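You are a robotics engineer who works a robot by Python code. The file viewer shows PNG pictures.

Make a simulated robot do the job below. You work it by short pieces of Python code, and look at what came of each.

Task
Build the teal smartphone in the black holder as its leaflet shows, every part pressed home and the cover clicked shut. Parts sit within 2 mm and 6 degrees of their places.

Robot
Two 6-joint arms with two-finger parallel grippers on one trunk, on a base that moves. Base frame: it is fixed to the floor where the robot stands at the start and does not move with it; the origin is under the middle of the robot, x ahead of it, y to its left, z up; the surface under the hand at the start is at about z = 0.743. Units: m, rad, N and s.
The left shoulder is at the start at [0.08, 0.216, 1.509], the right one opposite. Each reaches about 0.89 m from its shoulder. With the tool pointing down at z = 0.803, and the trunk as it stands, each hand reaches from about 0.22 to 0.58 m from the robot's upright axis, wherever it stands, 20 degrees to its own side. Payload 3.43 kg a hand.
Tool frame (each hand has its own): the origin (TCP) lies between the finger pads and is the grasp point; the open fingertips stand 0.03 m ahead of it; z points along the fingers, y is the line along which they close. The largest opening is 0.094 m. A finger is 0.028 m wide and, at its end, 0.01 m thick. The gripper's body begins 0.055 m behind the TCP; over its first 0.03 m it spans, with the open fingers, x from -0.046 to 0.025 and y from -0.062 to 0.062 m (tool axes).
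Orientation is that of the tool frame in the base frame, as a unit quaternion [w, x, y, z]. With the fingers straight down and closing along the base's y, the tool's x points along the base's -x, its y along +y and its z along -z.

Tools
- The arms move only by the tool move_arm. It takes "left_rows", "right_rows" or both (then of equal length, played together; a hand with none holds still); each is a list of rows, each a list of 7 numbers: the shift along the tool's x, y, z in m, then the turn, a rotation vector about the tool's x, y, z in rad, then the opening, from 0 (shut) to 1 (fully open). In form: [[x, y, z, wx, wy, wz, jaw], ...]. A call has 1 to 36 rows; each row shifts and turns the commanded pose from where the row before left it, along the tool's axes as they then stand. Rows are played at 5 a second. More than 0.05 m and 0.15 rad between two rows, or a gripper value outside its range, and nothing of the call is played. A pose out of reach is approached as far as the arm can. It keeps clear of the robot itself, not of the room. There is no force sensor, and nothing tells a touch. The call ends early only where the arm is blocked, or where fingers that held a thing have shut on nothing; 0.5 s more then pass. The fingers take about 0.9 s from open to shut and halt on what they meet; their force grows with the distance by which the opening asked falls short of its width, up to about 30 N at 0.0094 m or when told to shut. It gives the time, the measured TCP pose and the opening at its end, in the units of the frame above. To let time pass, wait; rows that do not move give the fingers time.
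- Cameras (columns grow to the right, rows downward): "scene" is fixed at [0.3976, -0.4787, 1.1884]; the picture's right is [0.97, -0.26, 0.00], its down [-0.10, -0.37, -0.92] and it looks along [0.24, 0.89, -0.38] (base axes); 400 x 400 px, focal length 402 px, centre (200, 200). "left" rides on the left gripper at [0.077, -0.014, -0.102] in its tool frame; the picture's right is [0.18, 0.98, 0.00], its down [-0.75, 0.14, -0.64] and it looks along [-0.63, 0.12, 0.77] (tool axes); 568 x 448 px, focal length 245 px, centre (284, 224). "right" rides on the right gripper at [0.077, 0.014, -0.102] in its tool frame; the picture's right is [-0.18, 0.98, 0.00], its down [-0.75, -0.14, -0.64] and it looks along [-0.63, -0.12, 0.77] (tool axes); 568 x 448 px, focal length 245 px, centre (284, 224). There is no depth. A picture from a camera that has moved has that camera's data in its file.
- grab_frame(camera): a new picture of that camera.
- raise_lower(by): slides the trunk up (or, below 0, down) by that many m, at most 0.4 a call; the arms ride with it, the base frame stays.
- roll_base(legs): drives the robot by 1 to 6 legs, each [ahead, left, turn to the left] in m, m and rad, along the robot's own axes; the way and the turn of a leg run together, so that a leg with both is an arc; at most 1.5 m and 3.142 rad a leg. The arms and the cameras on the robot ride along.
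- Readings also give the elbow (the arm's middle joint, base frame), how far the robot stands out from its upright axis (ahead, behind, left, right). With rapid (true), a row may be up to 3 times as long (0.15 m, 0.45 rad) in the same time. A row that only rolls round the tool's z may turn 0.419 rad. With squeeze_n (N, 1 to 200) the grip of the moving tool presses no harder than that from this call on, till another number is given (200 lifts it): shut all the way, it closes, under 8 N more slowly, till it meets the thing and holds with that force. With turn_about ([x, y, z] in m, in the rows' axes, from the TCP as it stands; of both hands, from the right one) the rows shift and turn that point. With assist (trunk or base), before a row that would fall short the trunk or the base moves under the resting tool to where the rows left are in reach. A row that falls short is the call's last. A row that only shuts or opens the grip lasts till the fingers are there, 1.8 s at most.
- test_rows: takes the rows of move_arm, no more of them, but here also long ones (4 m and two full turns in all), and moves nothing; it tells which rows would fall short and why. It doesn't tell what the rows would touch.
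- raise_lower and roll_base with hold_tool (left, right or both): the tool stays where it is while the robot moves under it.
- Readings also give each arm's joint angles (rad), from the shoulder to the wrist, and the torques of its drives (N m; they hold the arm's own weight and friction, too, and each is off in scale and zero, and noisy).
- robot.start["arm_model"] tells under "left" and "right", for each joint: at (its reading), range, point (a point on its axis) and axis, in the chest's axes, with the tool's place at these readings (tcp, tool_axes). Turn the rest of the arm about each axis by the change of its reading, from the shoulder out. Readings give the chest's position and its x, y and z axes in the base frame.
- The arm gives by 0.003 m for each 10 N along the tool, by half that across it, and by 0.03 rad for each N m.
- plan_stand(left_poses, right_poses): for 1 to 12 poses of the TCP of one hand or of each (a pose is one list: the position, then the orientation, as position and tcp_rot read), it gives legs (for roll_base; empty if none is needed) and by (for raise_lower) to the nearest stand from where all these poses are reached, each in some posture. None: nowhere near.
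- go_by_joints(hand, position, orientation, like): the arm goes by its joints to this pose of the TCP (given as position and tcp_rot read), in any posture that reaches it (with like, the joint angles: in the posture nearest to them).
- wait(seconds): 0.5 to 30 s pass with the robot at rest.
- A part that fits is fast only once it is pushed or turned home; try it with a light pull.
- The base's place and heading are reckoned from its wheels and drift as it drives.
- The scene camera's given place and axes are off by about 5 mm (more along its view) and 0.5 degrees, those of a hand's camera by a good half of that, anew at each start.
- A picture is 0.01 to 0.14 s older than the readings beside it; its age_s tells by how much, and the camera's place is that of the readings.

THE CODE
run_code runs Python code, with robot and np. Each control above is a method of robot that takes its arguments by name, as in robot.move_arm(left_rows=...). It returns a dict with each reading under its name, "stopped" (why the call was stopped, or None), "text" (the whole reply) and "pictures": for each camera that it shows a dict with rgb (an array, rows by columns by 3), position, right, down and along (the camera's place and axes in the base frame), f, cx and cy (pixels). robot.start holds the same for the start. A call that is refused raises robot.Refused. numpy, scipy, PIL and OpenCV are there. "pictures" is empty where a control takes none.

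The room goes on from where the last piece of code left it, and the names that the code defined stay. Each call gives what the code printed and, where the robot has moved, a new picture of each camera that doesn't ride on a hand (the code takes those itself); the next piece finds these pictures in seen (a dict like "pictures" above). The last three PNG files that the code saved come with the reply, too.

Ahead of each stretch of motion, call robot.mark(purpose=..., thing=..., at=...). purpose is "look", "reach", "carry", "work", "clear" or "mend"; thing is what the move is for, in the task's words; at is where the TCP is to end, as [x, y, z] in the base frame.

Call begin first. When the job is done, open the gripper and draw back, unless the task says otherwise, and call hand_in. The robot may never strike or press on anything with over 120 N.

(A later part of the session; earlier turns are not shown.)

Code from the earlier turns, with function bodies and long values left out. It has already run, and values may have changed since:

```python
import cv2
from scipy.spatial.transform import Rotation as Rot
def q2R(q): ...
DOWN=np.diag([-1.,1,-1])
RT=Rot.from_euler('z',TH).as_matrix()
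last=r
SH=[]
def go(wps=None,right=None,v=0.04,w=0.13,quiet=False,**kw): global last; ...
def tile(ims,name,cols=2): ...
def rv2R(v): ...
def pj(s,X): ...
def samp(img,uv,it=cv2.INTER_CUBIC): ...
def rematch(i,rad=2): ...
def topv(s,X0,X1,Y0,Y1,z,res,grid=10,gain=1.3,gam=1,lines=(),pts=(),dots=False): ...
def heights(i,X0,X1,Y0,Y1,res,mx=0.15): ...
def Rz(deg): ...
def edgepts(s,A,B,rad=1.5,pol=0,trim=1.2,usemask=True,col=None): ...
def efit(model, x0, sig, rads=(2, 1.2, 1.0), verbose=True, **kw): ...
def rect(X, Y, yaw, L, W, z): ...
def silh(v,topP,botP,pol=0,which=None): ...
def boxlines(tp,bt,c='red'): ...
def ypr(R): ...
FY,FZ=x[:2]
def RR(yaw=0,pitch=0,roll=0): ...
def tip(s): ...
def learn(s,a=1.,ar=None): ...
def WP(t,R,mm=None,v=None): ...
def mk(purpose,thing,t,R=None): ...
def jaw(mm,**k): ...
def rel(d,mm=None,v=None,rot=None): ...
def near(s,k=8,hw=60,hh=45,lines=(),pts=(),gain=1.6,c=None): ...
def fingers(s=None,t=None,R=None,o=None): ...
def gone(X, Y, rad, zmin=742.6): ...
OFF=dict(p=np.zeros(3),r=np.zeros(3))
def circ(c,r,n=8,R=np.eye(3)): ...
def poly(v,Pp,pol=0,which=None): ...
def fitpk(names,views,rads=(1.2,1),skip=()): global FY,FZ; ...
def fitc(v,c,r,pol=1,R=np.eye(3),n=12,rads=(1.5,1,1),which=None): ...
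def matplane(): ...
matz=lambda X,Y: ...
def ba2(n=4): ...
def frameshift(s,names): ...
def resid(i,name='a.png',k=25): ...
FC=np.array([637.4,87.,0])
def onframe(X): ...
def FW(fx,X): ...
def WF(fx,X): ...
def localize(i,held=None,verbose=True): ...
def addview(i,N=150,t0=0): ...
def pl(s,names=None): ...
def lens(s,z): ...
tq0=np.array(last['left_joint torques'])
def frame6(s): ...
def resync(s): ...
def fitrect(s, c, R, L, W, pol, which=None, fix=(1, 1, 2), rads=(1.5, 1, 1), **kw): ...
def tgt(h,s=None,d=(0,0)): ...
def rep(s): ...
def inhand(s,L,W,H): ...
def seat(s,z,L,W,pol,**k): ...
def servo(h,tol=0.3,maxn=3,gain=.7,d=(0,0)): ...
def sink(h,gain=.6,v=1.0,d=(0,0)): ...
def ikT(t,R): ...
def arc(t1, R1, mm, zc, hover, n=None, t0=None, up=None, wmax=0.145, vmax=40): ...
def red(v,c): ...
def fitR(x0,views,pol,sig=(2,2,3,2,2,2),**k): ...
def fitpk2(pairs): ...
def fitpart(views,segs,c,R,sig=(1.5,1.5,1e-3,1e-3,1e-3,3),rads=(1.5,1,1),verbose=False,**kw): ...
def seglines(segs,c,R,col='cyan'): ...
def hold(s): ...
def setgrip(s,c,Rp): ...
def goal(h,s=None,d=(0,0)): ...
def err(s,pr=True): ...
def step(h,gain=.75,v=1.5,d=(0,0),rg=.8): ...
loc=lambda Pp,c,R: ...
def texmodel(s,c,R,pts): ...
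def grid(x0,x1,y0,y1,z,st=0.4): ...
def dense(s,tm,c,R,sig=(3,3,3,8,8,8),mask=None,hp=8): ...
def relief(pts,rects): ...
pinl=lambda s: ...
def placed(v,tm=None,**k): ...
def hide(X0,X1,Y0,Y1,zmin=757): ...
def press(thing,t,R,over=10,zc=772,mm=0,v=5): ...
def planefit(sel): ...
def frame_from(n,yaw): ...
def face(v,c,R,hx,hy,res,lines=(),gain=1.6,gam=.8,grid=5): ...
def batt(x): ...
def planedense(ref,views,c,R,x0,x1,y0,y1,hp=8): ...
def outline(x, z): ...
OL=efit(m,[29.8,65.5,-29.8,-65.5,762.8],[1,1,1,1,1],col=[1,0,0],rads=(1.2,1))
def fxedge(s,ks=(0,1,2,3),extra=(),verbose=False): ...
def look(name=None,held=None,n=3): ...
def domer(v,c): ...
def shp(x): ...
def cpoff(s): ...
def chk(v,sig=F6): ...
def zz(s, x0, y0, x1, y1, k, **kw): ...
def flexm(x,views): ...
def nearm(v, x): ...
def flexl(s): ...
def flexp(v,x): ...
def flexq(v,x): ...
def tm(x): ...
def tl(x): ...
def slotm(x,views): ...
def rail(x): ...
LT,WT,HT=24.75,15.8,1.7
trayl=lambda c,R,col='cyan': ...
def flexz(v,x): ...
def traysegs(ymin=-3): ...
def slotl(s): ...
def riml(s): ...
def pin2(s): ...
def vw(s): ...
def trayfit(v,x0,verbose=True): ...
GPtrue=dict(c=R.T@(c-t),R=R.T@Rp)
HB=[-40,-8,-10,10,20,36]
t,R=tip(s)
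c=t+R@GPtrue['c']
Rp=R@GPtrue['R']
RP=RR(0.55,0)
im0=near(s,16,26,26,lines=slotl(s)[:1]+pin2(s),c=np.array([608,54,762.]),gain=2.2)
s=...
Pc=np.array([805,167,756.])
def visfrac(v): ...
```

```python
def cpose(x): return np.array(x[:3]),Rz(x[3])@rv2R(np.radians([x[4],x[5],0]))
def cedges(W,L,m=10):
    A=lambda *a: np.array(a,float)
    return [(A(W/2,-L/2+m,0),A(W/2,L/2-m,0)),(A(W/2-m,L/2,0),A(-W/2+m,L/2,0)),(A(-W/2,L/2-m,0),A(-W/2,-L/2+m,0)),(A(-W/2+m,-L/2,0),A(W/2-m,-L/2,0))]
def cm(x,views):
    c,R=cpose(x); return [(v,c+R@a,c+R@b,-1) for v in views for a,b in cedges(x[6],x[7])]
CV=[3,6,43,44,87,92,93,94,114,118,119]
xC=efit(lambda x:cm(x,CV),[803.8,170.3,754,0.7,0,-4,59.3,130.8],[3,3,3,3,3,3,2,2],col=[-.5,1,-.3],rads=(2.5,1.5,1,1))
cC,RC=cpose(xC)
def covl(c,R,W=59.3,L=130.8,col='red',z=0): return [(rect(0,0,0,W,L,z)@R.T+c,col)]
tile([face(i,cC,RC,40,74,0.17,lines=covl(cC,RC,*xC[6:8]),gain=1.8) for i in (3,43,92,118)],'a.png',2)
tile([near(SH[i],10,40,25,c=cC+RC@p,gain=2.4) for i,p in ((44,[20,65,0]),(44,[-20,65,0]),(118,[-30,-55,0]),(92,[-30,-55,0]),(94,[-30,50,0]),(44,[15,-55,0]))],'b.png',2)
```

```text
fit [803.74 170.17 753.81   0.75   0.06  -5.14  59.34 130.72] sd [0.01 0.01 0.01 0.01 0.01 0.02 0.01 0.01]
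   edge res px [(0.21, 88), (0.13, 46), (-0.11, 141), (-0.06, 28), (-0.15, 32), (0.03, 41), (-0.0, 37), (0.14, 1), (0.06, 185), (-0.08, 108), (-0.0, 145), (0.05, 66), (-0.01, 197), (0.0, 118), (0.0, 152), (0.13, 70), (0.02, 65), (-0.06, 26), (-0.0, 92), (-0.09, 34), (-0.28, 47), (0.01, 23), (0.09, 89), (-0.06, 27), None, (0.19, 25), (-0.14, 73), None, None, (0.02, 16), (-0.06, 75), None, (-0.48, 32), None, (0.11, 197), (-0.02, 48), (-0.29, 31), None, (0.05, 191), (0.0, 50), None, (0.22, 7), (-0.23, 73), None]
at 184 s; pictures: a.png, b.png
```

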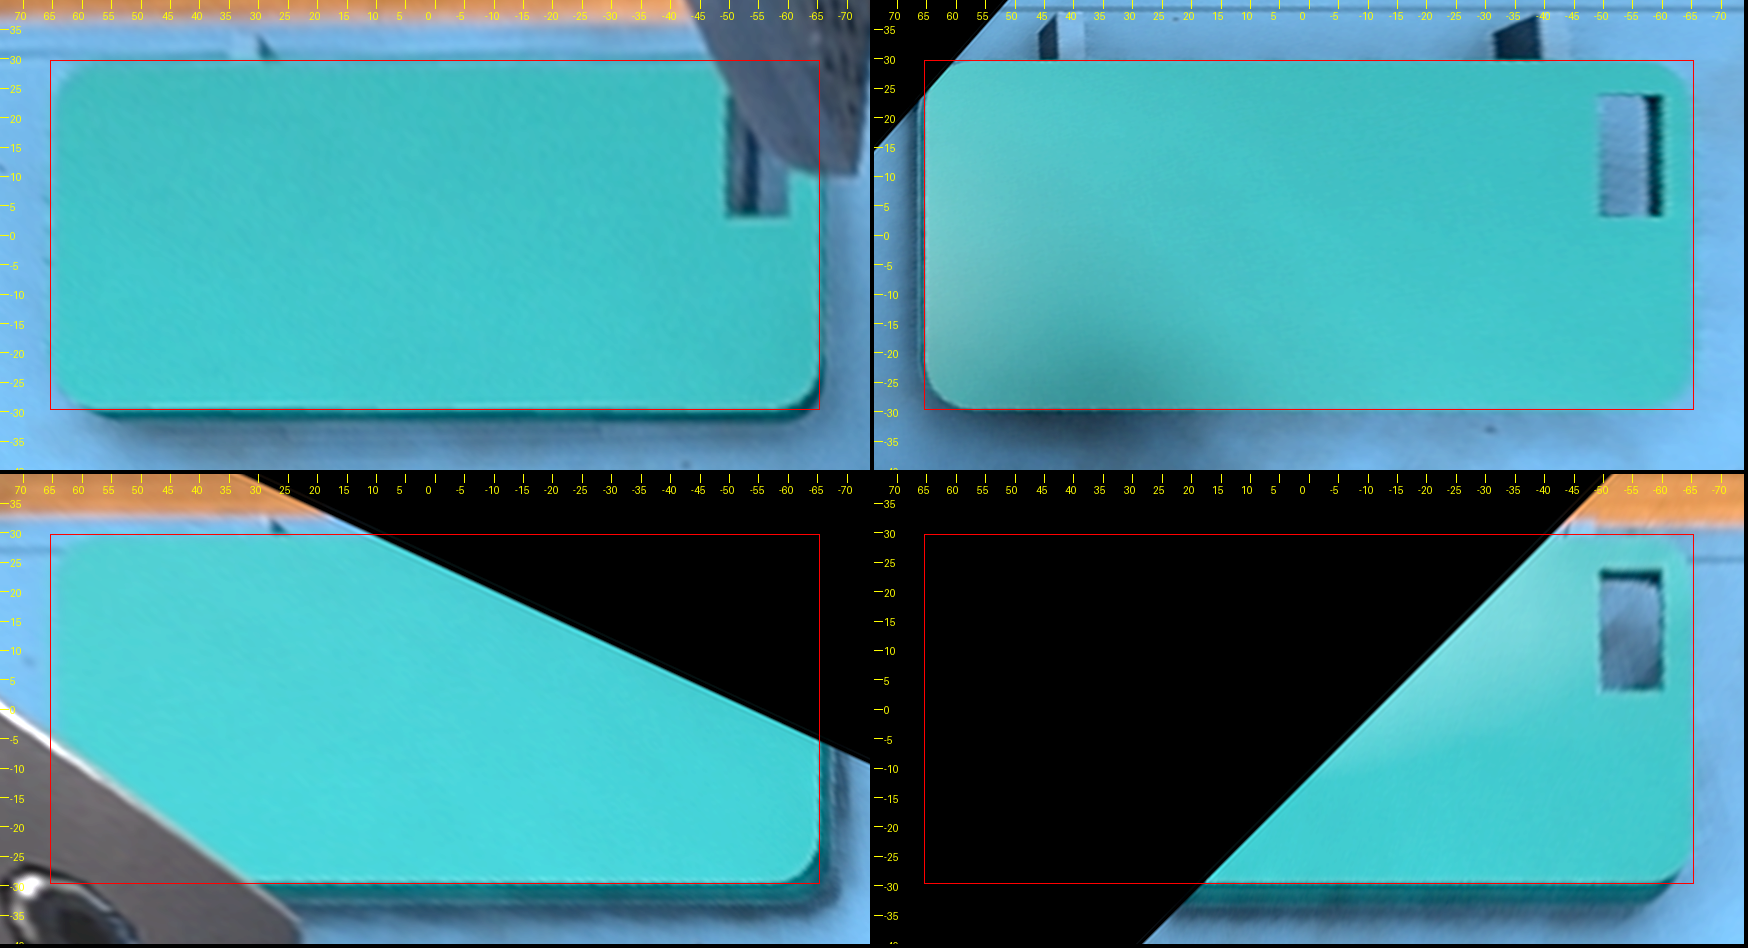

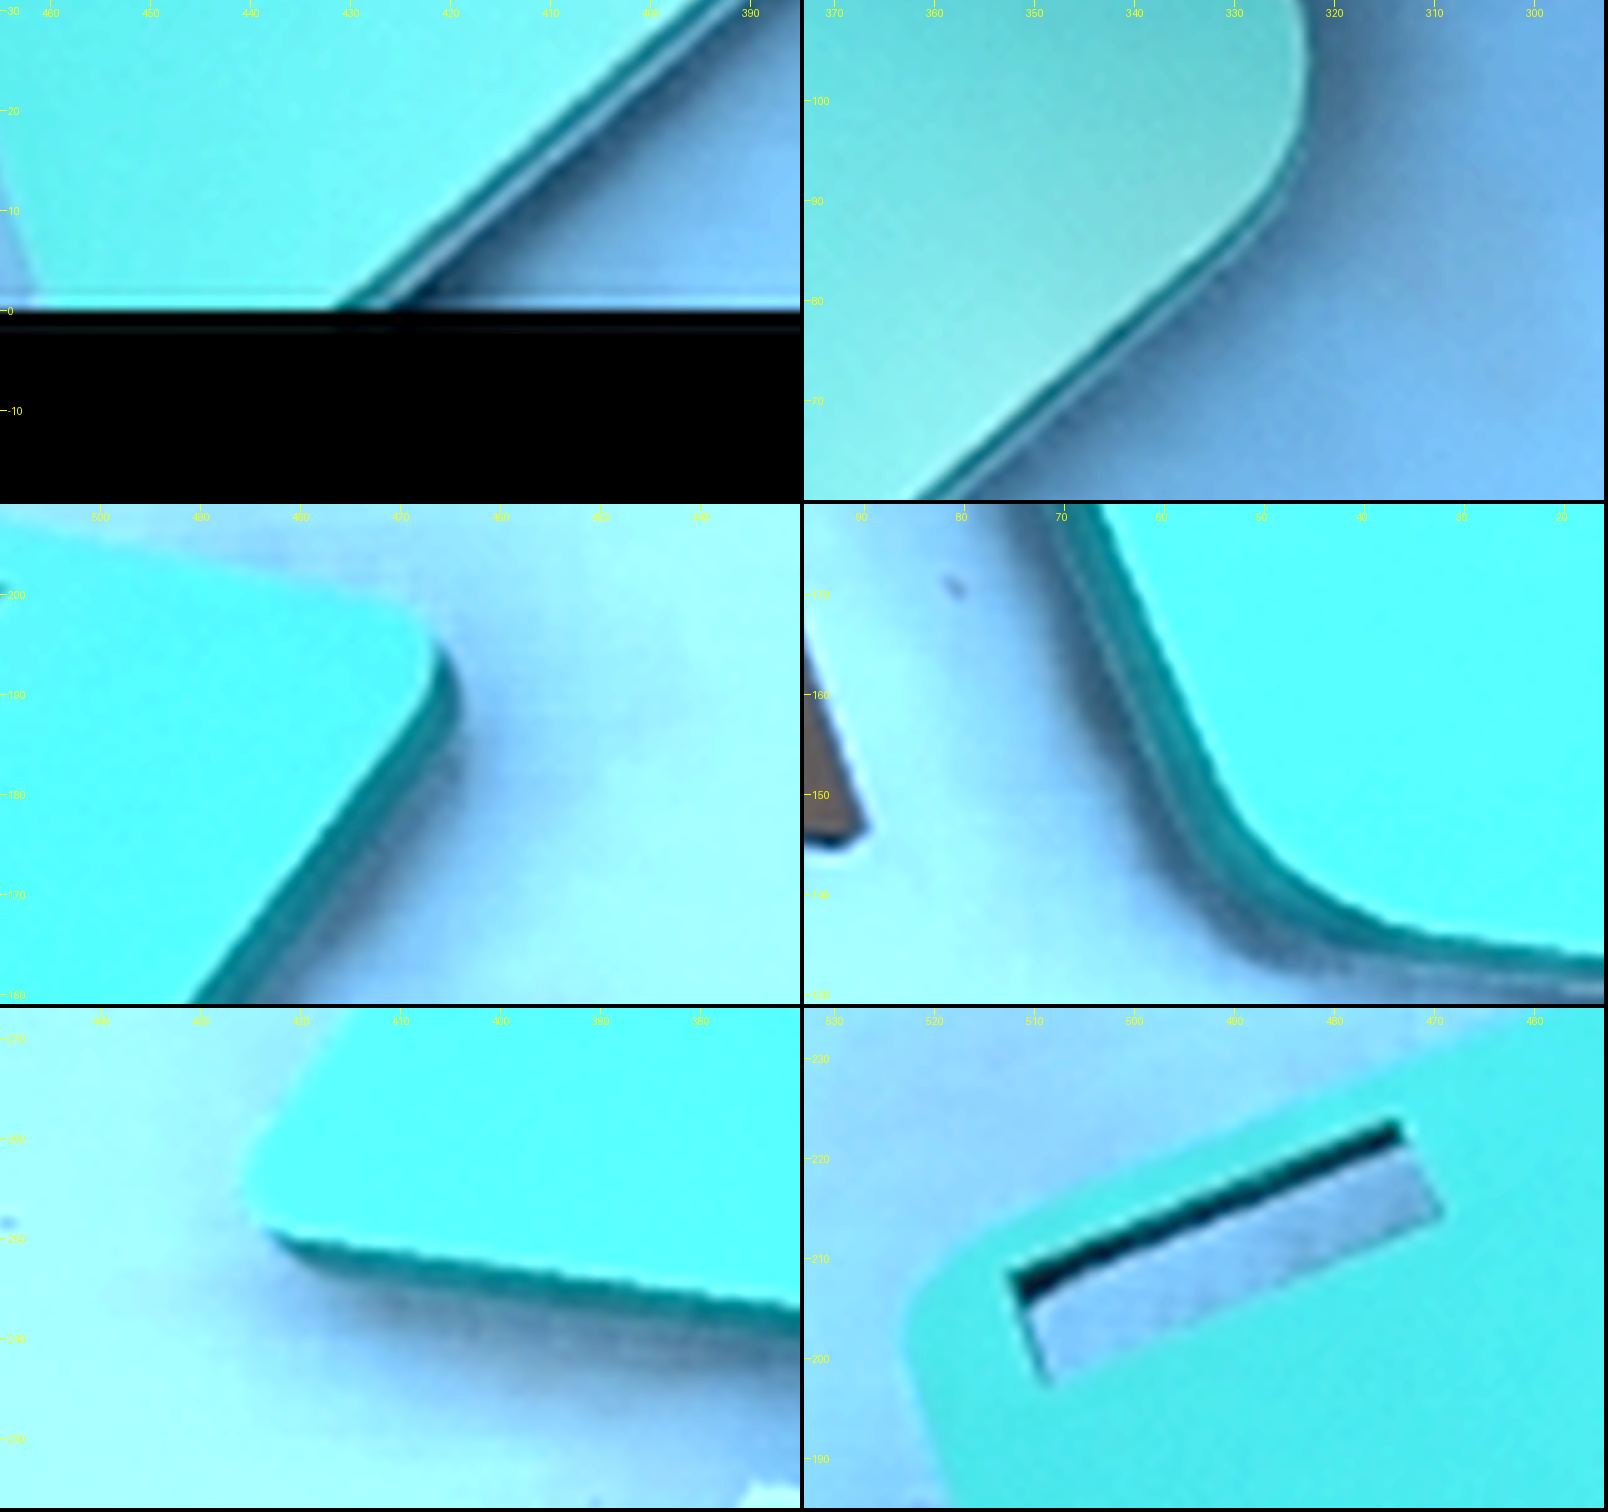

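```python
RG=RC@RR(-90); tG=cC+RC@[-0.25,-4,-3.7]; print(tG,ypr(RG),ikT(tG,RG))
def camat(t,R):
    t0,R0=tip(SH[-1]); v=SH[-1]; Q=R@R0.T; return dict(C=t+Q@(v['C']-t0),M=Q@v['M'])
msk=SH[87]['mask']*SH[119]['mask']*SH[3]['mask'] if SH[87]['mask'].dtype!=np.uint8 else np.minimum(np.minimum(SH[3]['mask'],SH[119]['mask']),SH[111]['mask'])
P=grid(608,667,22,153,765,3).reshape(-1,3)
for t,y in (([690,90,805],0),([700,92,805],-8),([700,95,810],-15),([710,100,810],-20),([700,105,805],-30),([700,110,800],-45),([690,85,815],-10),([695,90,820],-12)):
    v=camat(np.array(t,float),RR(y)); u=pj(v,P); ok=(u[:,0]>1)&(u[:,0]<567)&(u[:,1]>1)&(u[:,1]<447)
    print(t,y,v['C'].round(0),ok.mean().round(2),(ok&(samp(msk,u[None],cv2.INTER_NEAREST)[0]>0)).mean().round(2))
```

```text
[803.87729741 166.17263925 750.09815355] [-89.24740547  -0.06428012   5.13913776] (array([-0.03,  0.28,  0.  ,  1.19, -0.  , -1.39, -1.54]), np.float64(0.0), np.float64(0.62))
[690, 90, 805] 0 [614.  80. 935.] 0.95 0.95
[700, 92, 805] -8 [624.  92. 935.] 0.82 0.82
[700, 95, 810] -15 [624. 105. 940.] 0.85 0.85
[710, 100, 810] -20 [636. 116. 940.] 0.72 0.72
[700, 105, 805] -30 [630. 134. 935.] 0.91 0.91
[700, 110, 800] -45 [639. 156. 930.] 0.95 0.95
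[690, 85, 815] -10 [614.  88. 945.] 1.0 1.0
[695, 90, 820] -12 [619.  96. 950.] 0.92 0.92
at 184 s; pictures: none, as the robot has not moved
```

```python
mk('reach','cover',tG,RG)
OFF['p']=np.array([0,0,1.9]); OFF['r']=np.zeros(3)
w=[rel([-6.5,0,0],None,7),WP([592,54,777],RR(0.5),15,20),WP([604,60,793],RR(-7.6),25,49),WP([630,74,800],RR(-15.8),38,49),WP([661,90,802],RR(-24),50,49),WP([686,103,801],RR(-32.2),62,49)]
go(w,w=0.149); s=look('a.png',held=None)
topv(s,598,676,12,162,765,0.085,gain=1.5,gam=.8,lines=pl(s)+pinl(s)+slotl(s)[:1]+flexl(s)[1:]).save('b.png')
```

```text
left t 185.4 n 6 T [0.6871 0.1051 0.8311] err mm [1.1 2.1 2.2] deg [ 0.02 -0.26  0.27] open 0.0617  
shot 137
  tip [685.87 104.57 801.51] sd [0.03 0.04 0.04] ypr [-31.94   0.04   0.1 ] | -cmd [-0.13  1.57  2.41] -read [ 0.4 -0.5  0.4] | n 205 22 e 0.99 fx [ 0.27  0.4  -0.03]
  fx edge [0.43 0.23 0.02]
at 185 s; pictures: scene, a.png, b.png
```

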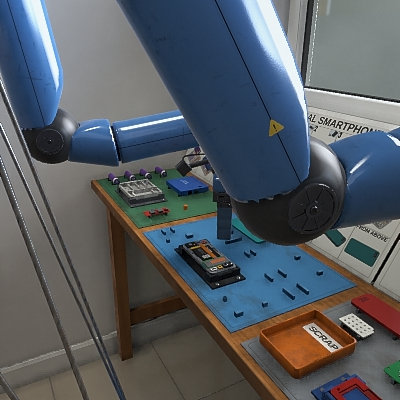

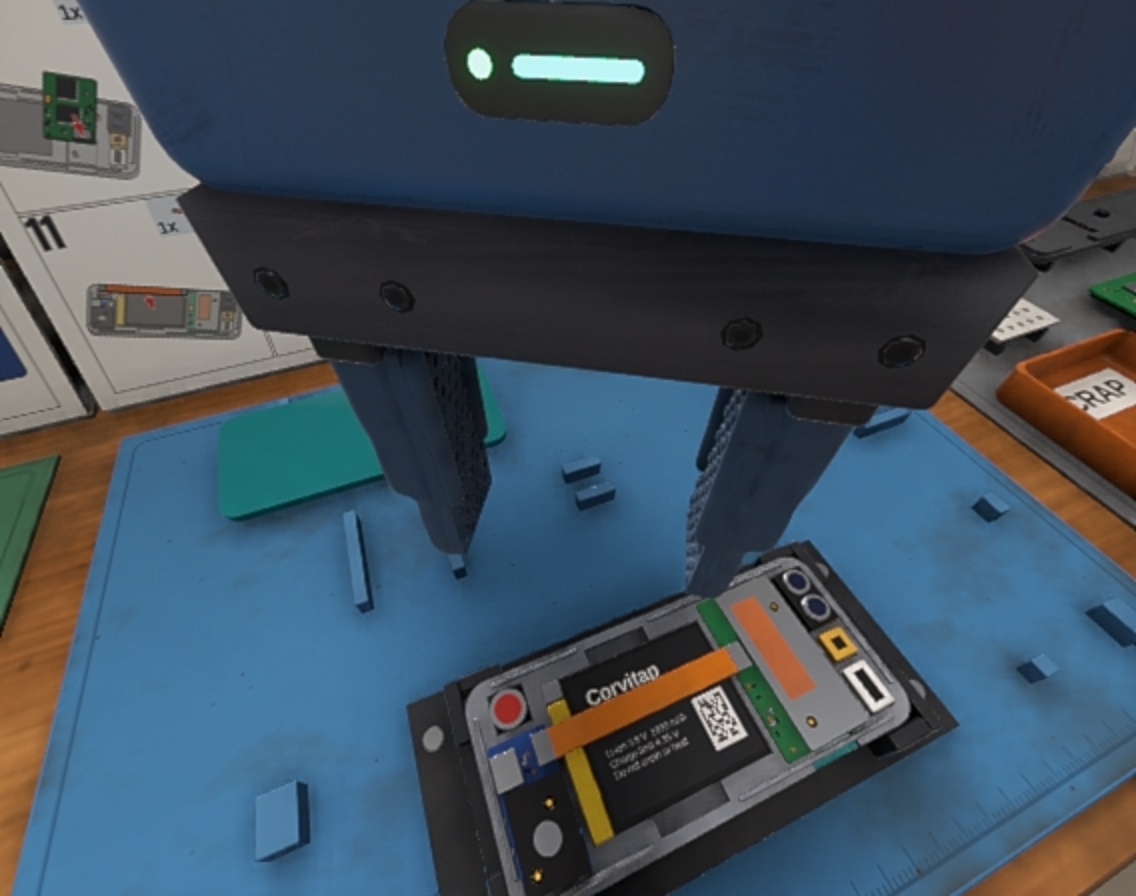

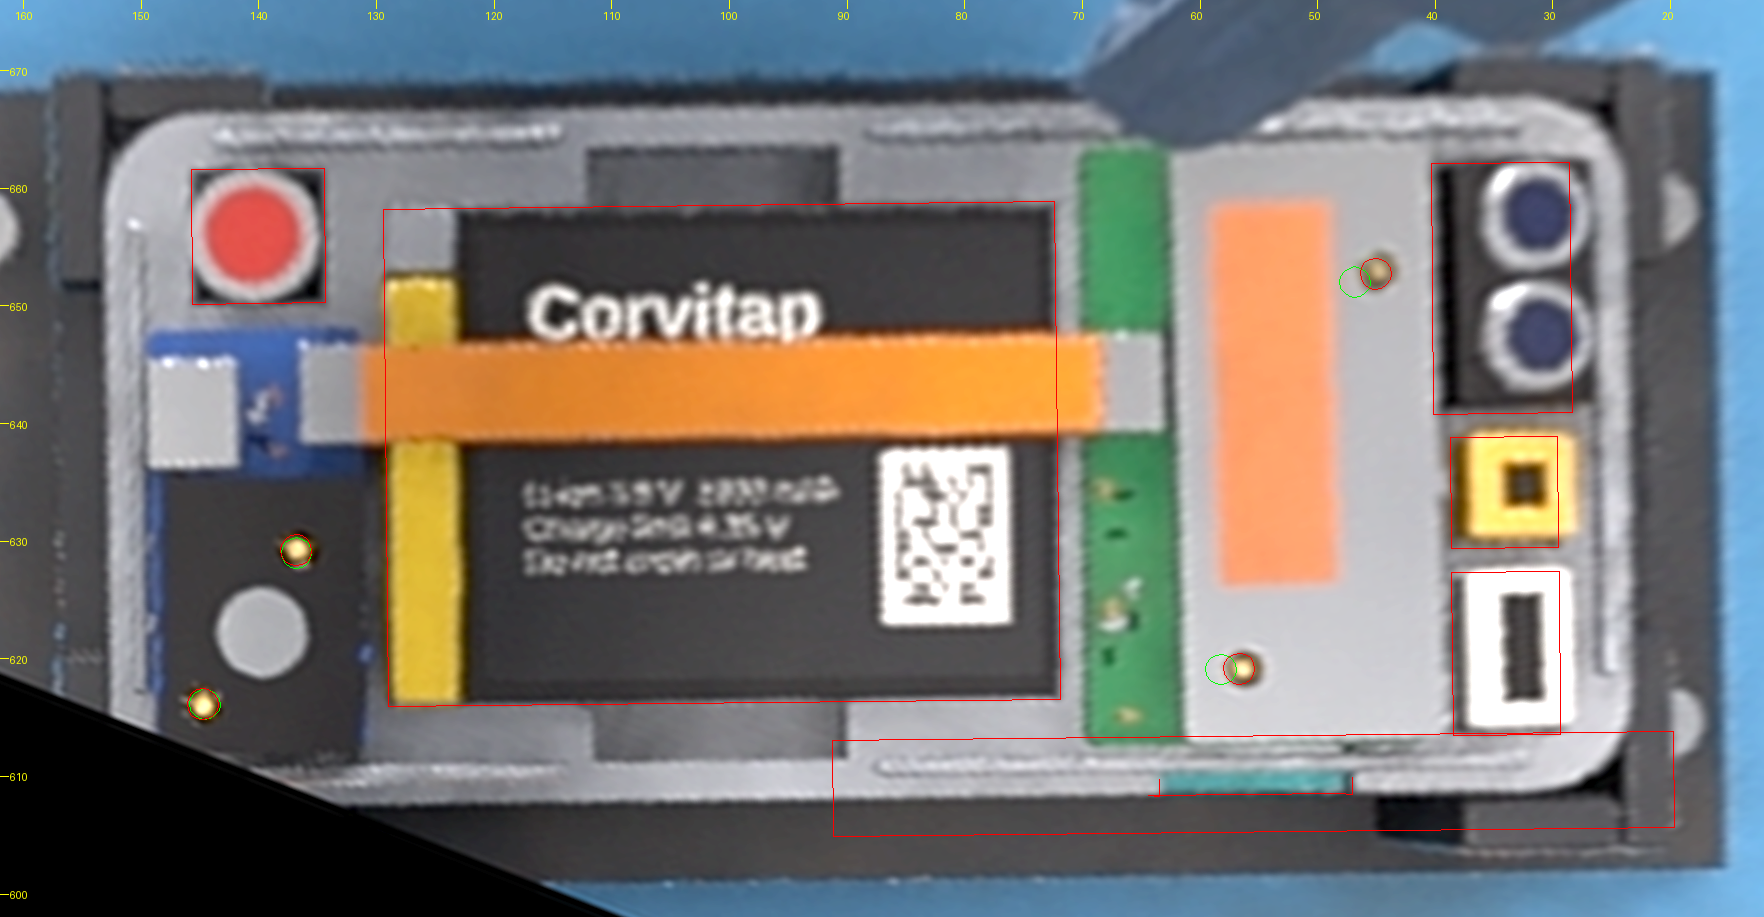

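```python
FXFIX=np.array([0.35,0.32,-0.03]); addview(137,t0=106)
OFF['p']=np.array([0.3,0.6,2.2])
go(arc(tG,RG,67,790,8),w=0.149); s=look('a.png'); learn(s); print(OFF)
x=efit(lambda x:cm(x,[s]),xC,[3,3,.01,3,.01,.01,.01,.01],col=[-.5,1,-.3],rads=(1.5,1,1))
t,R=tip(s); print('cover in tool',(R.T@(cC-t)).round(2))
near(s,4,130,130,lines=fingers(s)+covl(cC,RC),c=cC+[0,15,0]).save('b.png')
```

```text
left t 187.7 n 10 T [0.8014 0.1664 0.789 ] err mm [0.5 0.9 3.4] deg [-0.18  0.09  0.28] open 0.0677  
shot 138
  tip [802.44 167.12 758.19] sd [0.05 0.05 0.06] ypr [-89.05  -0.09   5.07] | -cmd [-1.13  1.55  2.29] -read [-0.6 -1.6 -0.9] | n 77 1 e 0.7 fx [0.14 0.84 0.36]
  fx edge [0.97 0.33 0.13]
{'p': array([-1.13379422,  1.54528866,  2.28884039]), 'r': array([0.00041825, 0.00122017, 0.00349245])}
fit [803.79 170.13 753.81   0.72   0.14  -5.14  59.37 130.71] sd [0.01 0.01 0.01 0.01 0.03 0.01 0.02 0.01]
   edge res px [(-0.03, 149), (0.0, 86), (-0.01, 175), (0.07, 48)]
cover in tool [3.02 0.96 4.48]
at 188 s; pictures: scene, a.png, b.png
```

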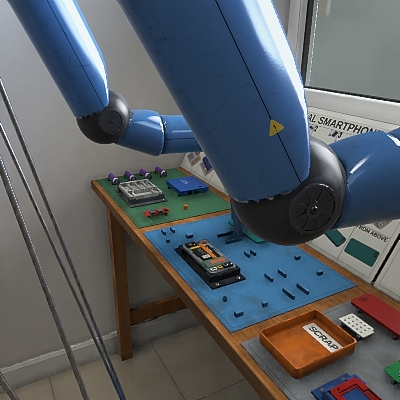

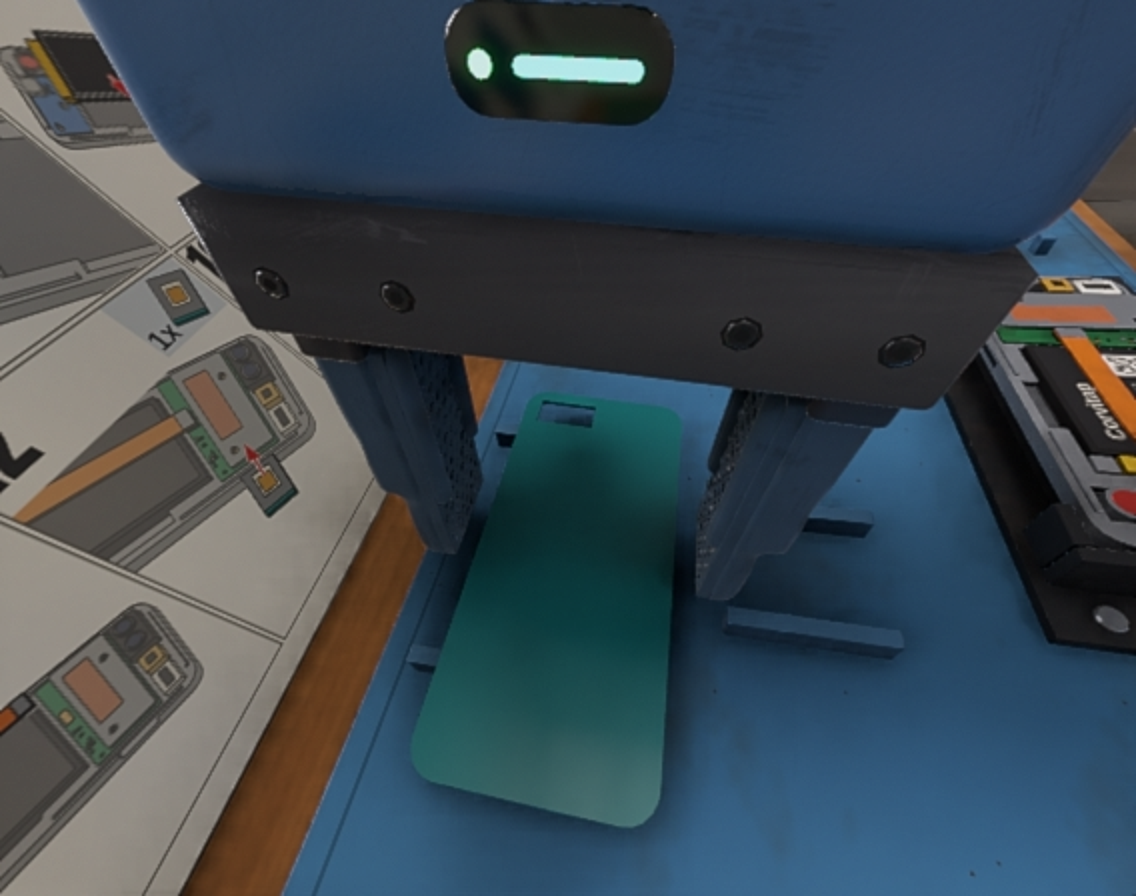

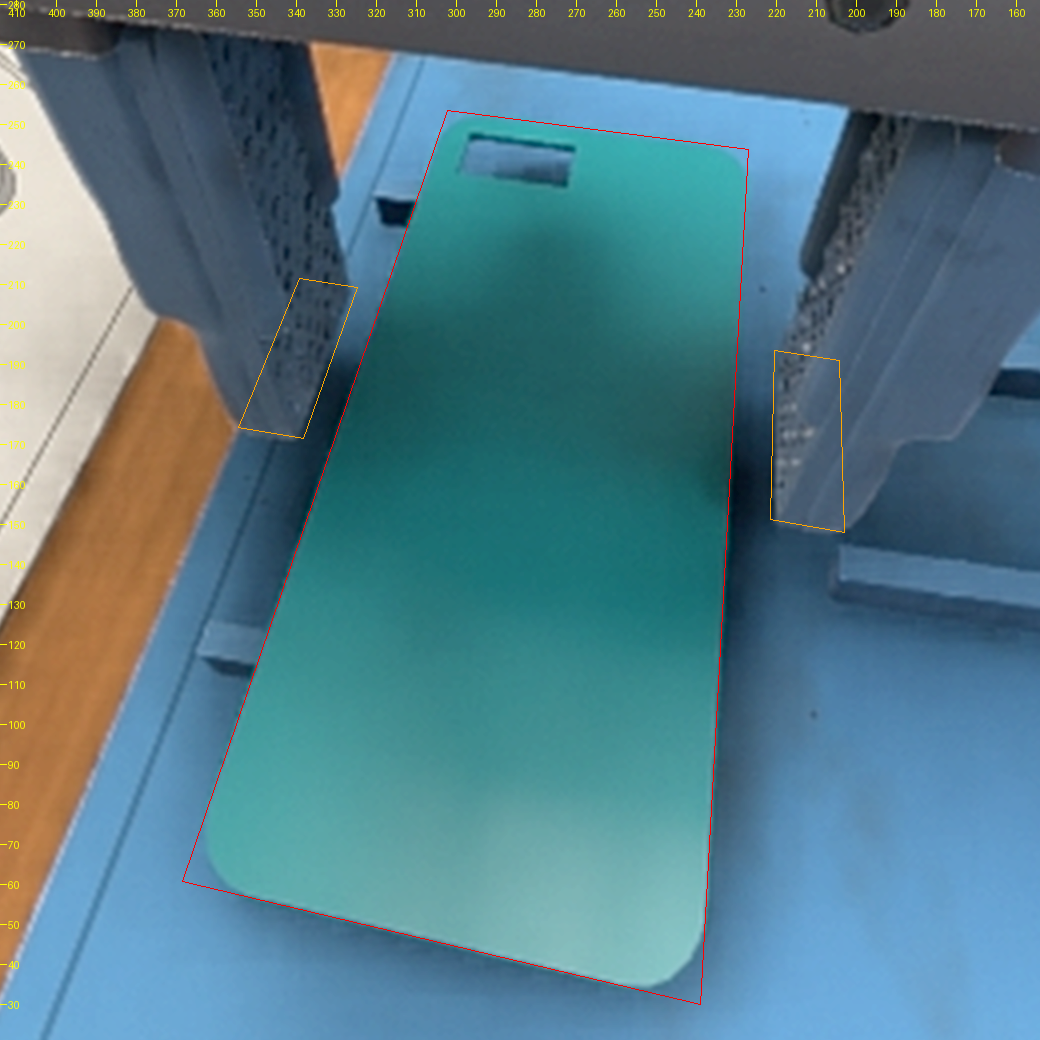

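```python
OFF['p']=np.array([-0.75,1.2,2.3]); OFF['r']*=0.7
go([WP(tG,RG,64,4.2)],quiet=True); s=look(); t,R=tip(s); g=R.T@(cC-t); print('cover in tool',g.round(2),last['left_opening'],last['stopped'])
if abs(g[1]-0.25)<0.7 and abs(g[2]+3.7)<0.8:
    go([(None,None,0)],squeeze_n=7.5); s=look()
    x=efit(lambda x:cm(x,[s]),xC,[3,3,3,3,3,3,.01,.01],col=[-.5,1,-.3],rads=(2,1.2,1))
    near(s,4,130,130,lines=fingers(s)+covl(*cpose(x)),c=cC+[0,15,0]).save('b.png')
v=SH[138]; topv(v,605,672,18,156,766.5,0.1,gain=1.5,gam=.8,lines=pl(v)+pinl(v)+[(FW(v['fx'],rect(642.4,99.9,0.87,8.3,72.5,766.9)),'cyan')]).save('a.png')
```

```text
shot 139
  tip [804.43 165.05 749.98] sd [0.08 0.07 0.15] ypr [-88.63  -0.41   5.42] | -cmd [-0.2   0.07  2.19] -read [ 0.2 -1.7 -0.7] | n 67 0 e 0.95 fx [ 0.35  0.32 -0.03]
  fx edge [-0.04  1.27  0.53]
cover in tool [ 5.16 -0.21 -3.82] 0.0646 None
left t 189.7 n 1 T [0.8014 0.1666 0.7809] err mm [-0.5  1.7  3.4] deg [ 0.15 -0.06  0.11] open 0.0586  
shot 140
  tip [804.2  165.35 749.43] sd [0.08 0.07 0.15] ypr [-88.94  -0.67   5.69] | -cmd [-0.42  0.37  1.63] -read [-0.7 -1.8 -0.6] | n 67 0 e 0.91 fx [ 0.35  0.32 -0.03]
  fx edge [0.48 0.32 0.58]
fit [803.8  169.84 753.54   1.28   0.77  -6.56  59.34 130.72] sd [0.02 0.01 0.04 0.02 0.03 0.18 0.01 0.01]
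   edge res px [(-0.03, 114), (0.0, 93), (0.01, 102), (0.02, 51)]
at 190 s; pictures: scene, b.png, a.png
```

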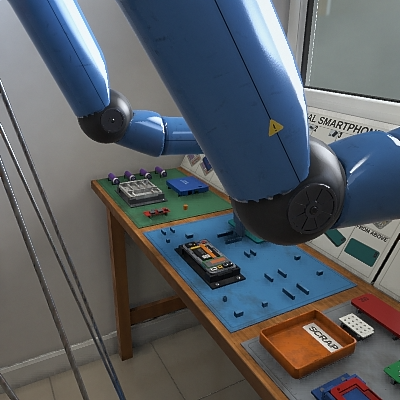

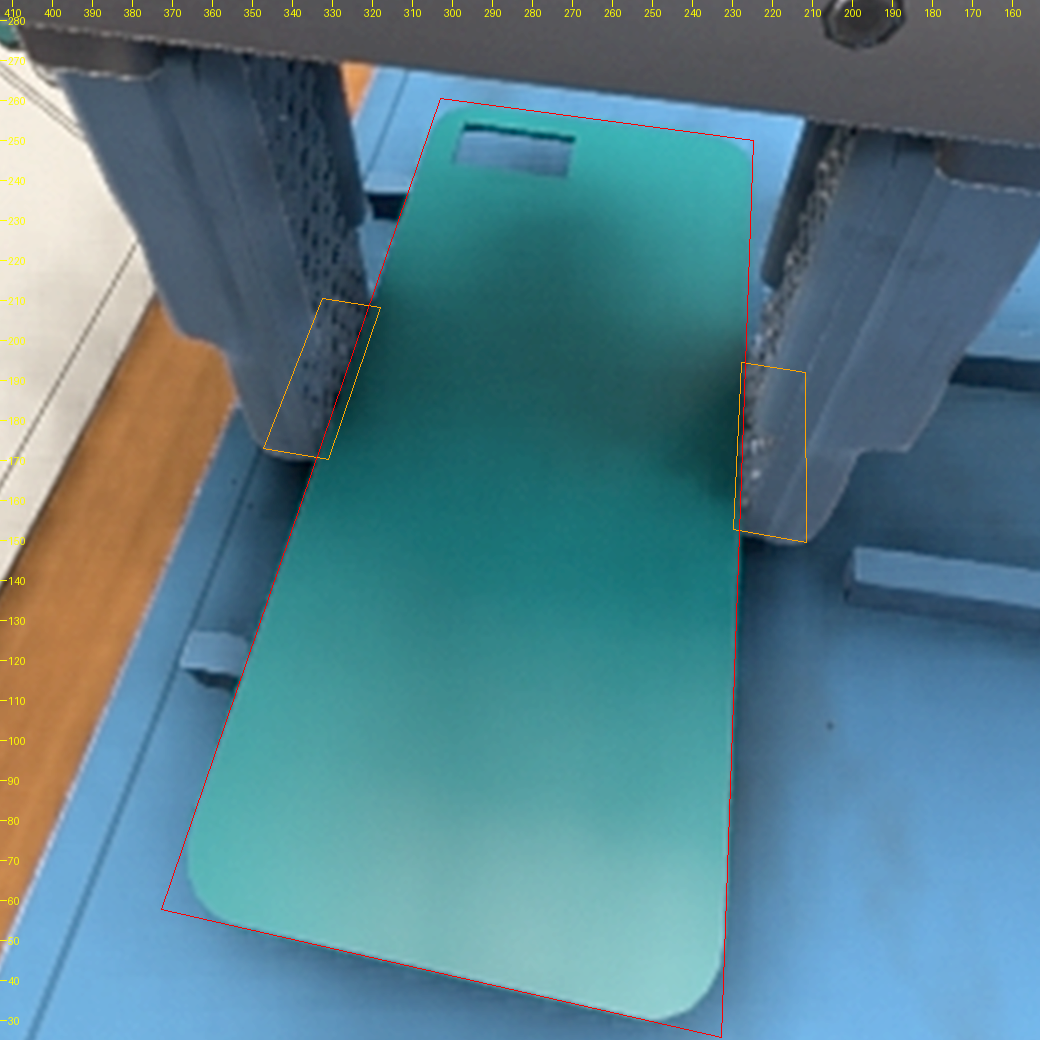

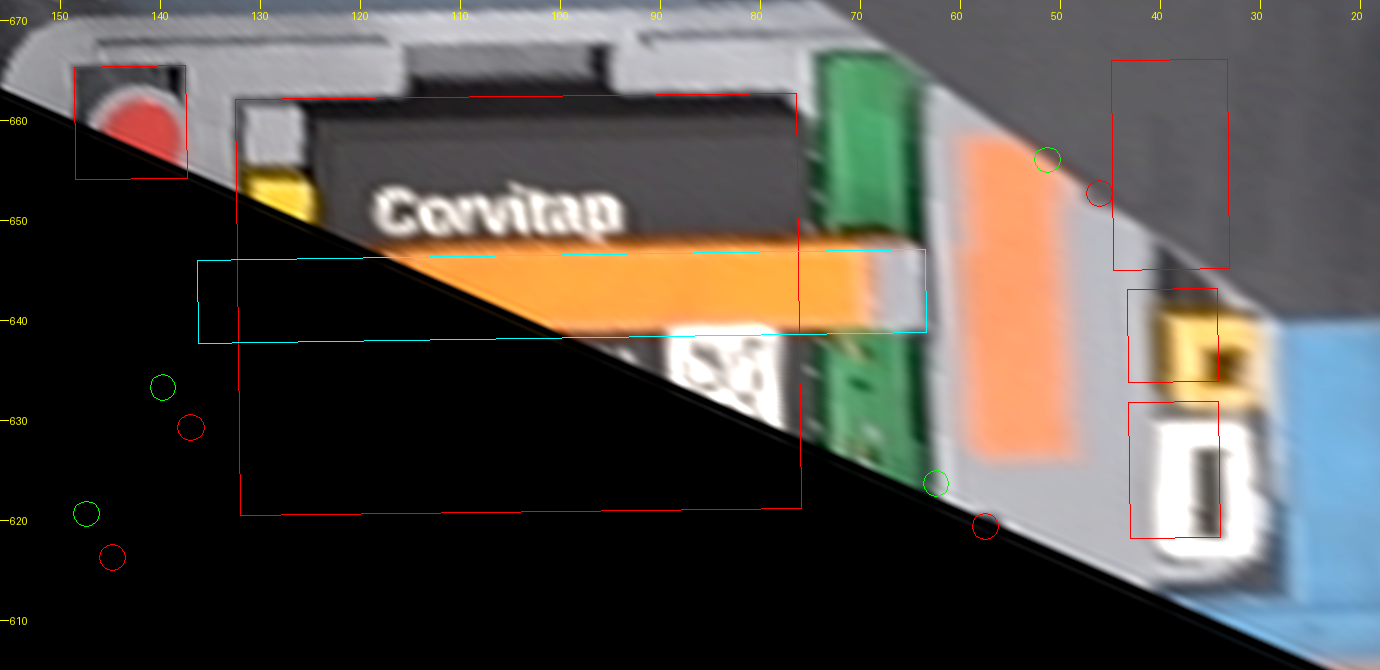

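```python
def cpts(r=9.5,W=59.34,L=130.72,n=3):
    out=list(cedges(W,L,r+0.5))
    for k,(sx,sy) in enumerate(((1,1),(-1,1),(-1,-1),(1,-1))):
        a=np.radians(90*k+np.linspace(0,90,n+1)); rr=r*2/(1+np.cos(np.pi/4/n))
        P=np.stack([sx*(W/2-r)+rr*np.cos(a),sy*(L/2-r)+rr*np.sin(a),0*a],1); out+=[(P[j],P[j+1]) for j in range(n)]
    return out
rr=efit(lambda x:[(v,cC+RC@a,cC+RC@b,-1) for v in (43,44,138) for a,b in cpts(x[0])[4:]],[9],[3],col=[-.5,1,-.3],trim=.3,rads=(1.5,1,1),verbose=False); print('r',rr)
CP=cpts(rr[0])
def covfit(v,c,R,sig=(2,2,2,2,2,2),verbose=False):
    v=SH[v] if isinstance(v,int) else v
    c2,R2,x=fitpart(v,[('',a,b,-1) for a,b in CP],c,R,sig=sig,col=[-.5,1,-.3],trim=.3,rads=(2,1.2,1,1),verbose=verbose)
    t,Rt=tip(v); print('  in tool',(Rt.T@(c2-t)).round(2),Rot.from_matrix(DOWN@Rt.T@R2).as_euler('ZYX',degrees=True).round(2)); return c2,R2
for i in (138,139,140): c,Rp=covfit(i,cC,RC)
for i in (138,139,140): print(i, ypr(RT.T@q2R(SH[i]['read']['left_tcp_rot'])).round(2), ypr(tip(SH[i])[1]).round(2))
```

```text
r [8.45720951]
  in tool [2.97 0.99 4.4 ] [89.77 -0.02  0.18]
  in tool [ 4.57  0.01 -3.28] [89.76 -0.19  0.15]
  in tool [ 4.54  0.08 -4.04] [90.2  -0.62  0.11]
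138 [-88.97   0.12   5.05] [-89.05  -0.09   5.07]
139 [-88.97   0.12   5.05] [-88.63  -0.41   5.42]
140 [-89.28  -0.2    5.25] [-88.94  -0.67   5.69]
at 190 s; pictures: none, as the robot has not moved
```

```python
s=SH[140]; setgrip(s,c,Rp)
PLACE=FC+Rz(FY)@[(OL[0]+OL[2])/2,(OL[1]+OL[3])/2,0]+[0,0,769.0]; print(OL,PLACE)
HB=[-64,73,-32,32,24,33]; hide(770,837,100,240,751.0); s['fx']=FXFIX.copy()
t,R=goal(0); print(t,ypr(R),ikT(t,R))
mk('carry','cover',t,R)
OFF['r']=np.array([0,0,0.002]); OFF['p']=np.array([-0.6,-0.2,1.8])
go([rel([0,0,4],None,4)]+arc(t,R,None,792,6.5),w=0.149,squeeze_n=25)
s=look('a.png',held=HB); learn(s); err(s); c,Rp=covfit(s,*hold(s),verbose=True)
```

```text
grip [ 4.54  0.08 -4.04] [90.2  -0.62  0.11]
[ 29.63493263  65.78391135 -29.70585843 -64.95253627 763.13920763] [637.35940637  87.4152179  769.        ]
[637.62632154  83.18490124 764.9732804 ] [-89.52520036   0.11502321  -0.6243036 ] (array([-0.3 , -0.1 ,  0.  ,  1.71,  0.01, -1.62, -1.27]), np.float64(0.0), np.float64(0.39))
left t 192.5 n 12 T [0.6383 0.0833 0.8018] err mm [-0.2 -0.1  2.3] deg [-0.02 -0.44  0.18] open 0.0583  
shot 141
  tip [636.04  83.42 771.78] sd [0.05 0.05 0.1 ] ypr [-89.58   0.09  -0.29] | -cmd [-2.19  0.04  2.11] -read [-0.8 -1.6  0.4] | n 32 0 e 0.86 fx [ 0.35  0.32 -0.03]
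  fx edge [ 0.35  0.32 -0.03]
  part - place [-1.61  0.23  6.81] rot [ 0.03 -0.34 -0.05]
fit [-0.05  0.1  -0.03 -0.02  0.28 -0.02] sd [0.01 0.01 0.03 0.03 0.11 0.01]
   edge res px [(0.01, 143), (0.0, 100), (0.0, 151), (-0.04, 55), (-0.13, 12), (-0.26, 11), (0.07, 10), (-0.06, 11), (0.02, 11), (0.08, 12), (0.38, 3), (-0.09, 5), (0.06, 6), (-0.15, 6), (0.12, 5), (0.04, 5)]
  in tool [ 4.64  0.02 -4.01] [90.19 -0.34  0.1 ]
at 193 s; pictures: scene, a.png
```

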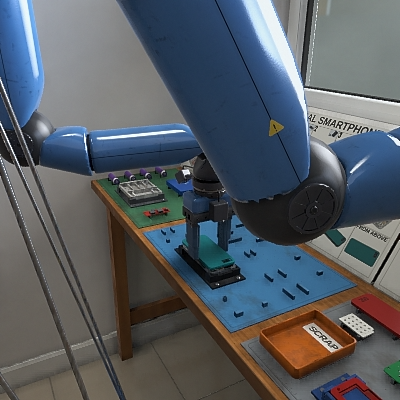

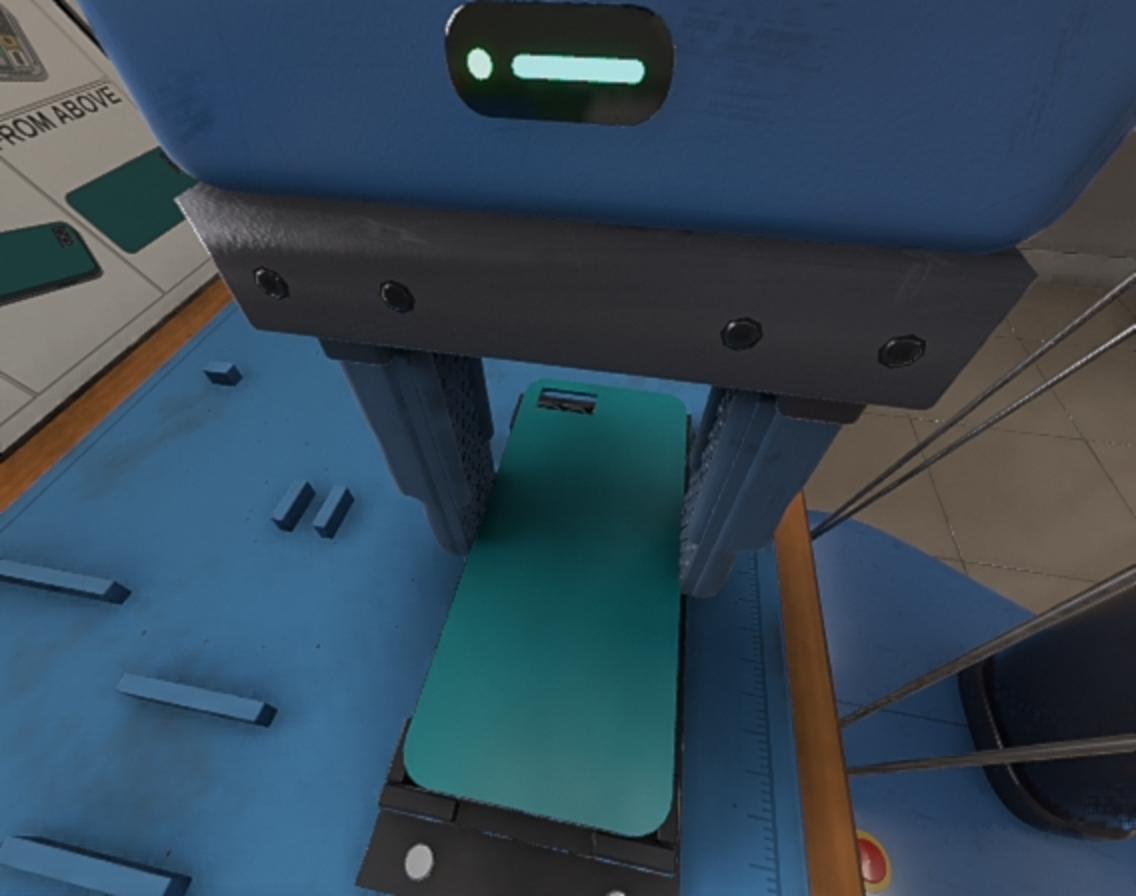

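```python
setgrip(s,c,Rp); 
s=step(2.4,gain=0.65,v=2.3); c,Rp=covfit(s,*hold(s))
def frl(s): return [(FW(s['fx'],rect(*PLACE[:2],FY,59.34,130.72,z)),col) for z,col in((763.1,'red'),(758,'yellow'))]
def cvw(s): tile([near(s,6,85,45,c=np.array([637,152,762.]),gain=2.5,lines=L) for L in((),frl(s))]+[near(s,9,56,30,c=np.array([640,30,766.]),gain=2.2,lines=L) for L in((),frl(s))],'b.png',2)
cvw(s)
```

```text
grip [ 4.64  0.02 -4.01] [90.19 -0.34  0.1 ]
shot 142
  tip [638.18  83.43 767.57] sd [0.05 0.04 0.09] ypr [-89.58   0.21  -0.24] | -cmd [-1.12  0.26  2.28] -read [-0.5 -1.2  0.1] | n 35 0 e 0.6 fx [ 0.35  0.32 -0.03]
  fx edge [ 0.35  0.32 -0.03]
  part - place [0.48 0.35 2.56] rot [-0.11 -0.1  -0.07]
  open 0.0583 None [-0.46, 6.42, -0.79, 5.92, 0.16, -0.35, -0.05]
  in tool [ 4.62  0.01 -4.11] [90.15 -0.3   0.14]
at 193 s; pictures: scene
```

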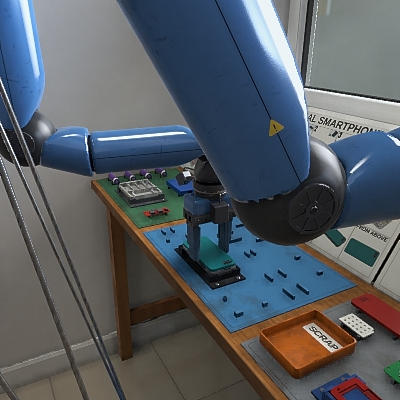

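```python
go([rel([-0.2,-0.25,-0.8]),rel([0,0,-2.0],None,1.0)],quiet=True); s=look(held=HB); err(s); c,Rp=covfit(s,*hold(s)); print(c.round(2),Rot.from_matrix(Rp).as_euler('ZYX',degrees=True).round(2),last['left_joint torques'],last['stopped'])
def cvw(s,n='c.png'): tile([near(s,5,85,45,c=np.array([637,152,762.]),gain=2.5,lines=L) for L in((),frl(s))]+[near(s,8,53,28,c=np.array([640,30,766.]),gain=2.2,lines=L) for L in((),frl(s))],n,2)
cvw(s)
```

```text
shot 143
  tip [638.25  83.33 765.91] sd [0.05 0.04 0.08] ypr [-89.58   0.17  -0.29] | -cmd [-1.06  0.16  2.62] -read [-0.6 -0.2 -0.4] | n 41 0 e 0.54 fx [ 0.35  0.32 -0.03]
  fx edge [ 0.35  0.32 -0.03]
  part - place [0.55 0.25 0.9 ] rot [-0.07 -0.06 -0.07]
  in tool [ 4.63  0.02 -4.13] [90.16 -0.36  0.14]
[638.25  87.97 770.02] [ 0.58 -0.07 -0.02] [-0.17, 6.73, -0.86, 5.94, 0.18, -0.24, -0.06] None
at 194 s; pictures: scene, c.png
```

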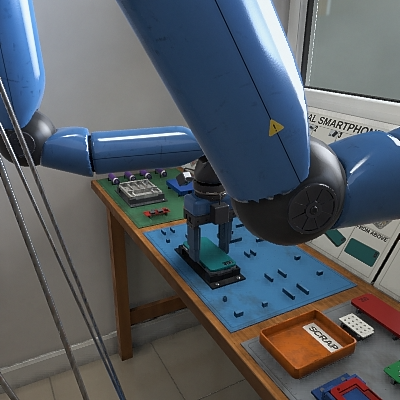

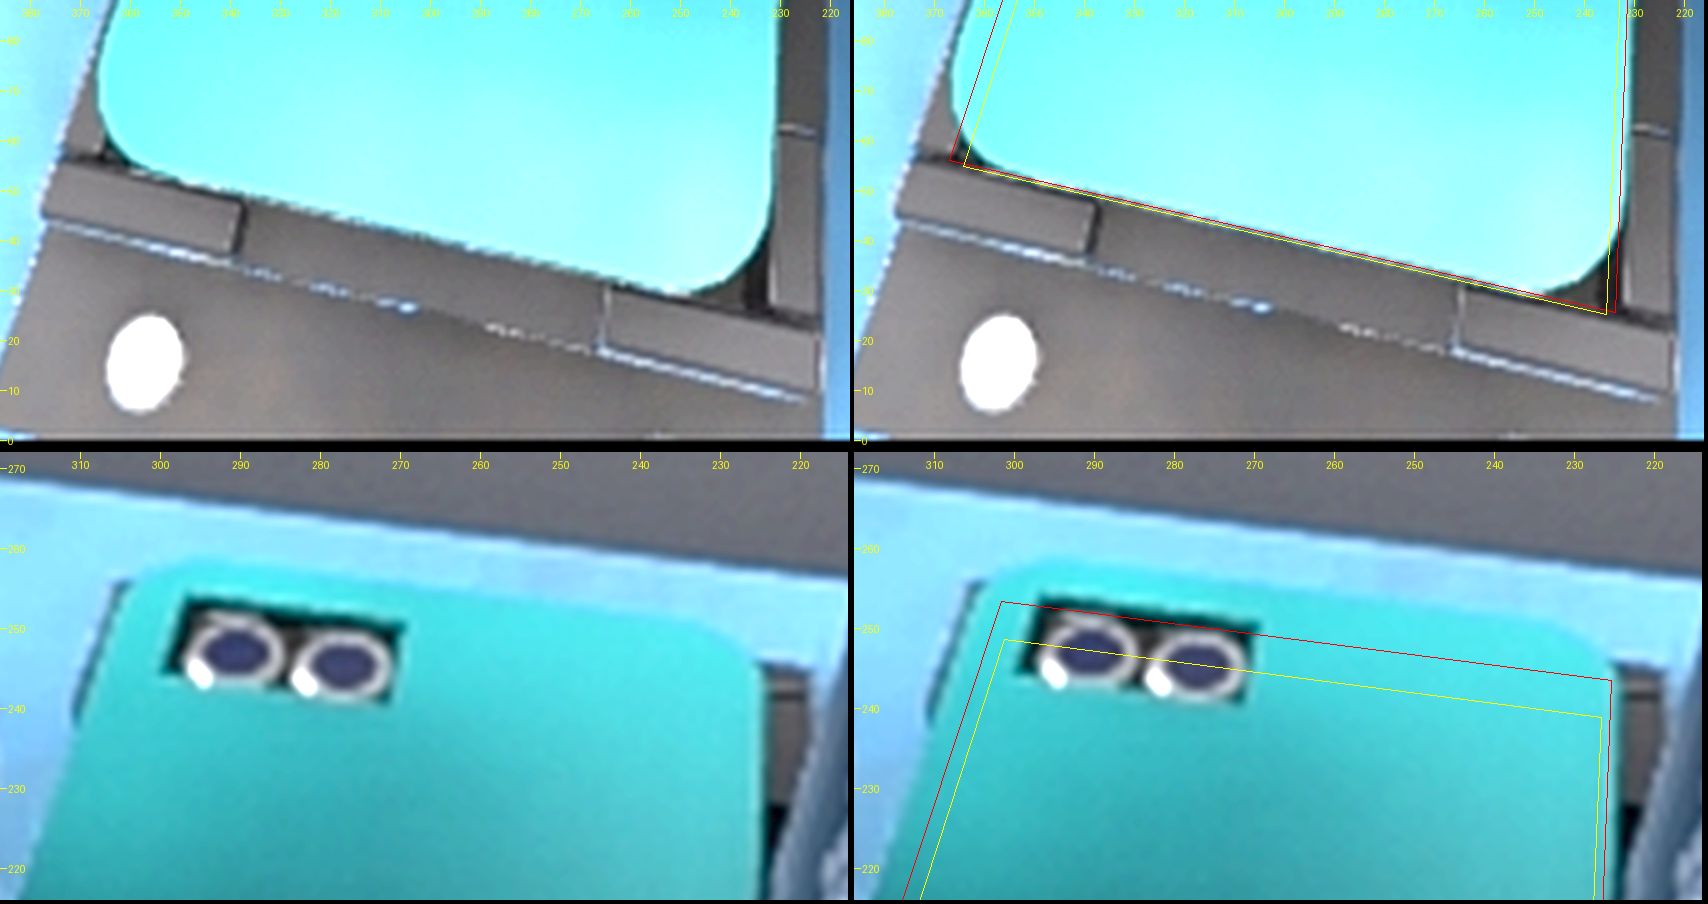

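```python
def rep(s):
    c,Rp=covfit(s,*hold(s)); print('  cover',c.round(2),Rot.from_matrix(Rp).as_euler('ZYX',degrees=True).round(2),'tq',(np.array(last['left_joint torques'])-tq0).round(1),last['stopped'],last['left_opening']); return c,Rp
go([rel([-0.35,-0.15,-2.6],None,1.0)],quiet=True); s=look(held=HB); err(s); c,Rp=rep(s); cvw(s)
```

```text
shot 144
  tip [637.73  83.27 764.61] sd [0.05 0.04 0.09] ypr [-89.58   0.12  -0.36] | -cmd [-1.23  0.25  3.92] -read [-1.2 -0.9 -0.3] | n 38 0 e 0.6 fx [ 0.35  0.32 -0.03]
  fx edge [ 0.35  0.32 -0.03]
  part - place [ 0.04  0.19 -0.39] rot [-0.02  0.02 -0.08]
  in tool [ 4.62  0.02 -4.08] [90.17 -0.33  0.12]
  cover [637.75  87.91 768.68] [0.59 0.03 0.01] tq [ 0.5 -2.4  0.2 -0.9 -0.1 -0.2 -0. ] None 0.0583
at 195 s; pictures: scene, c.png
```

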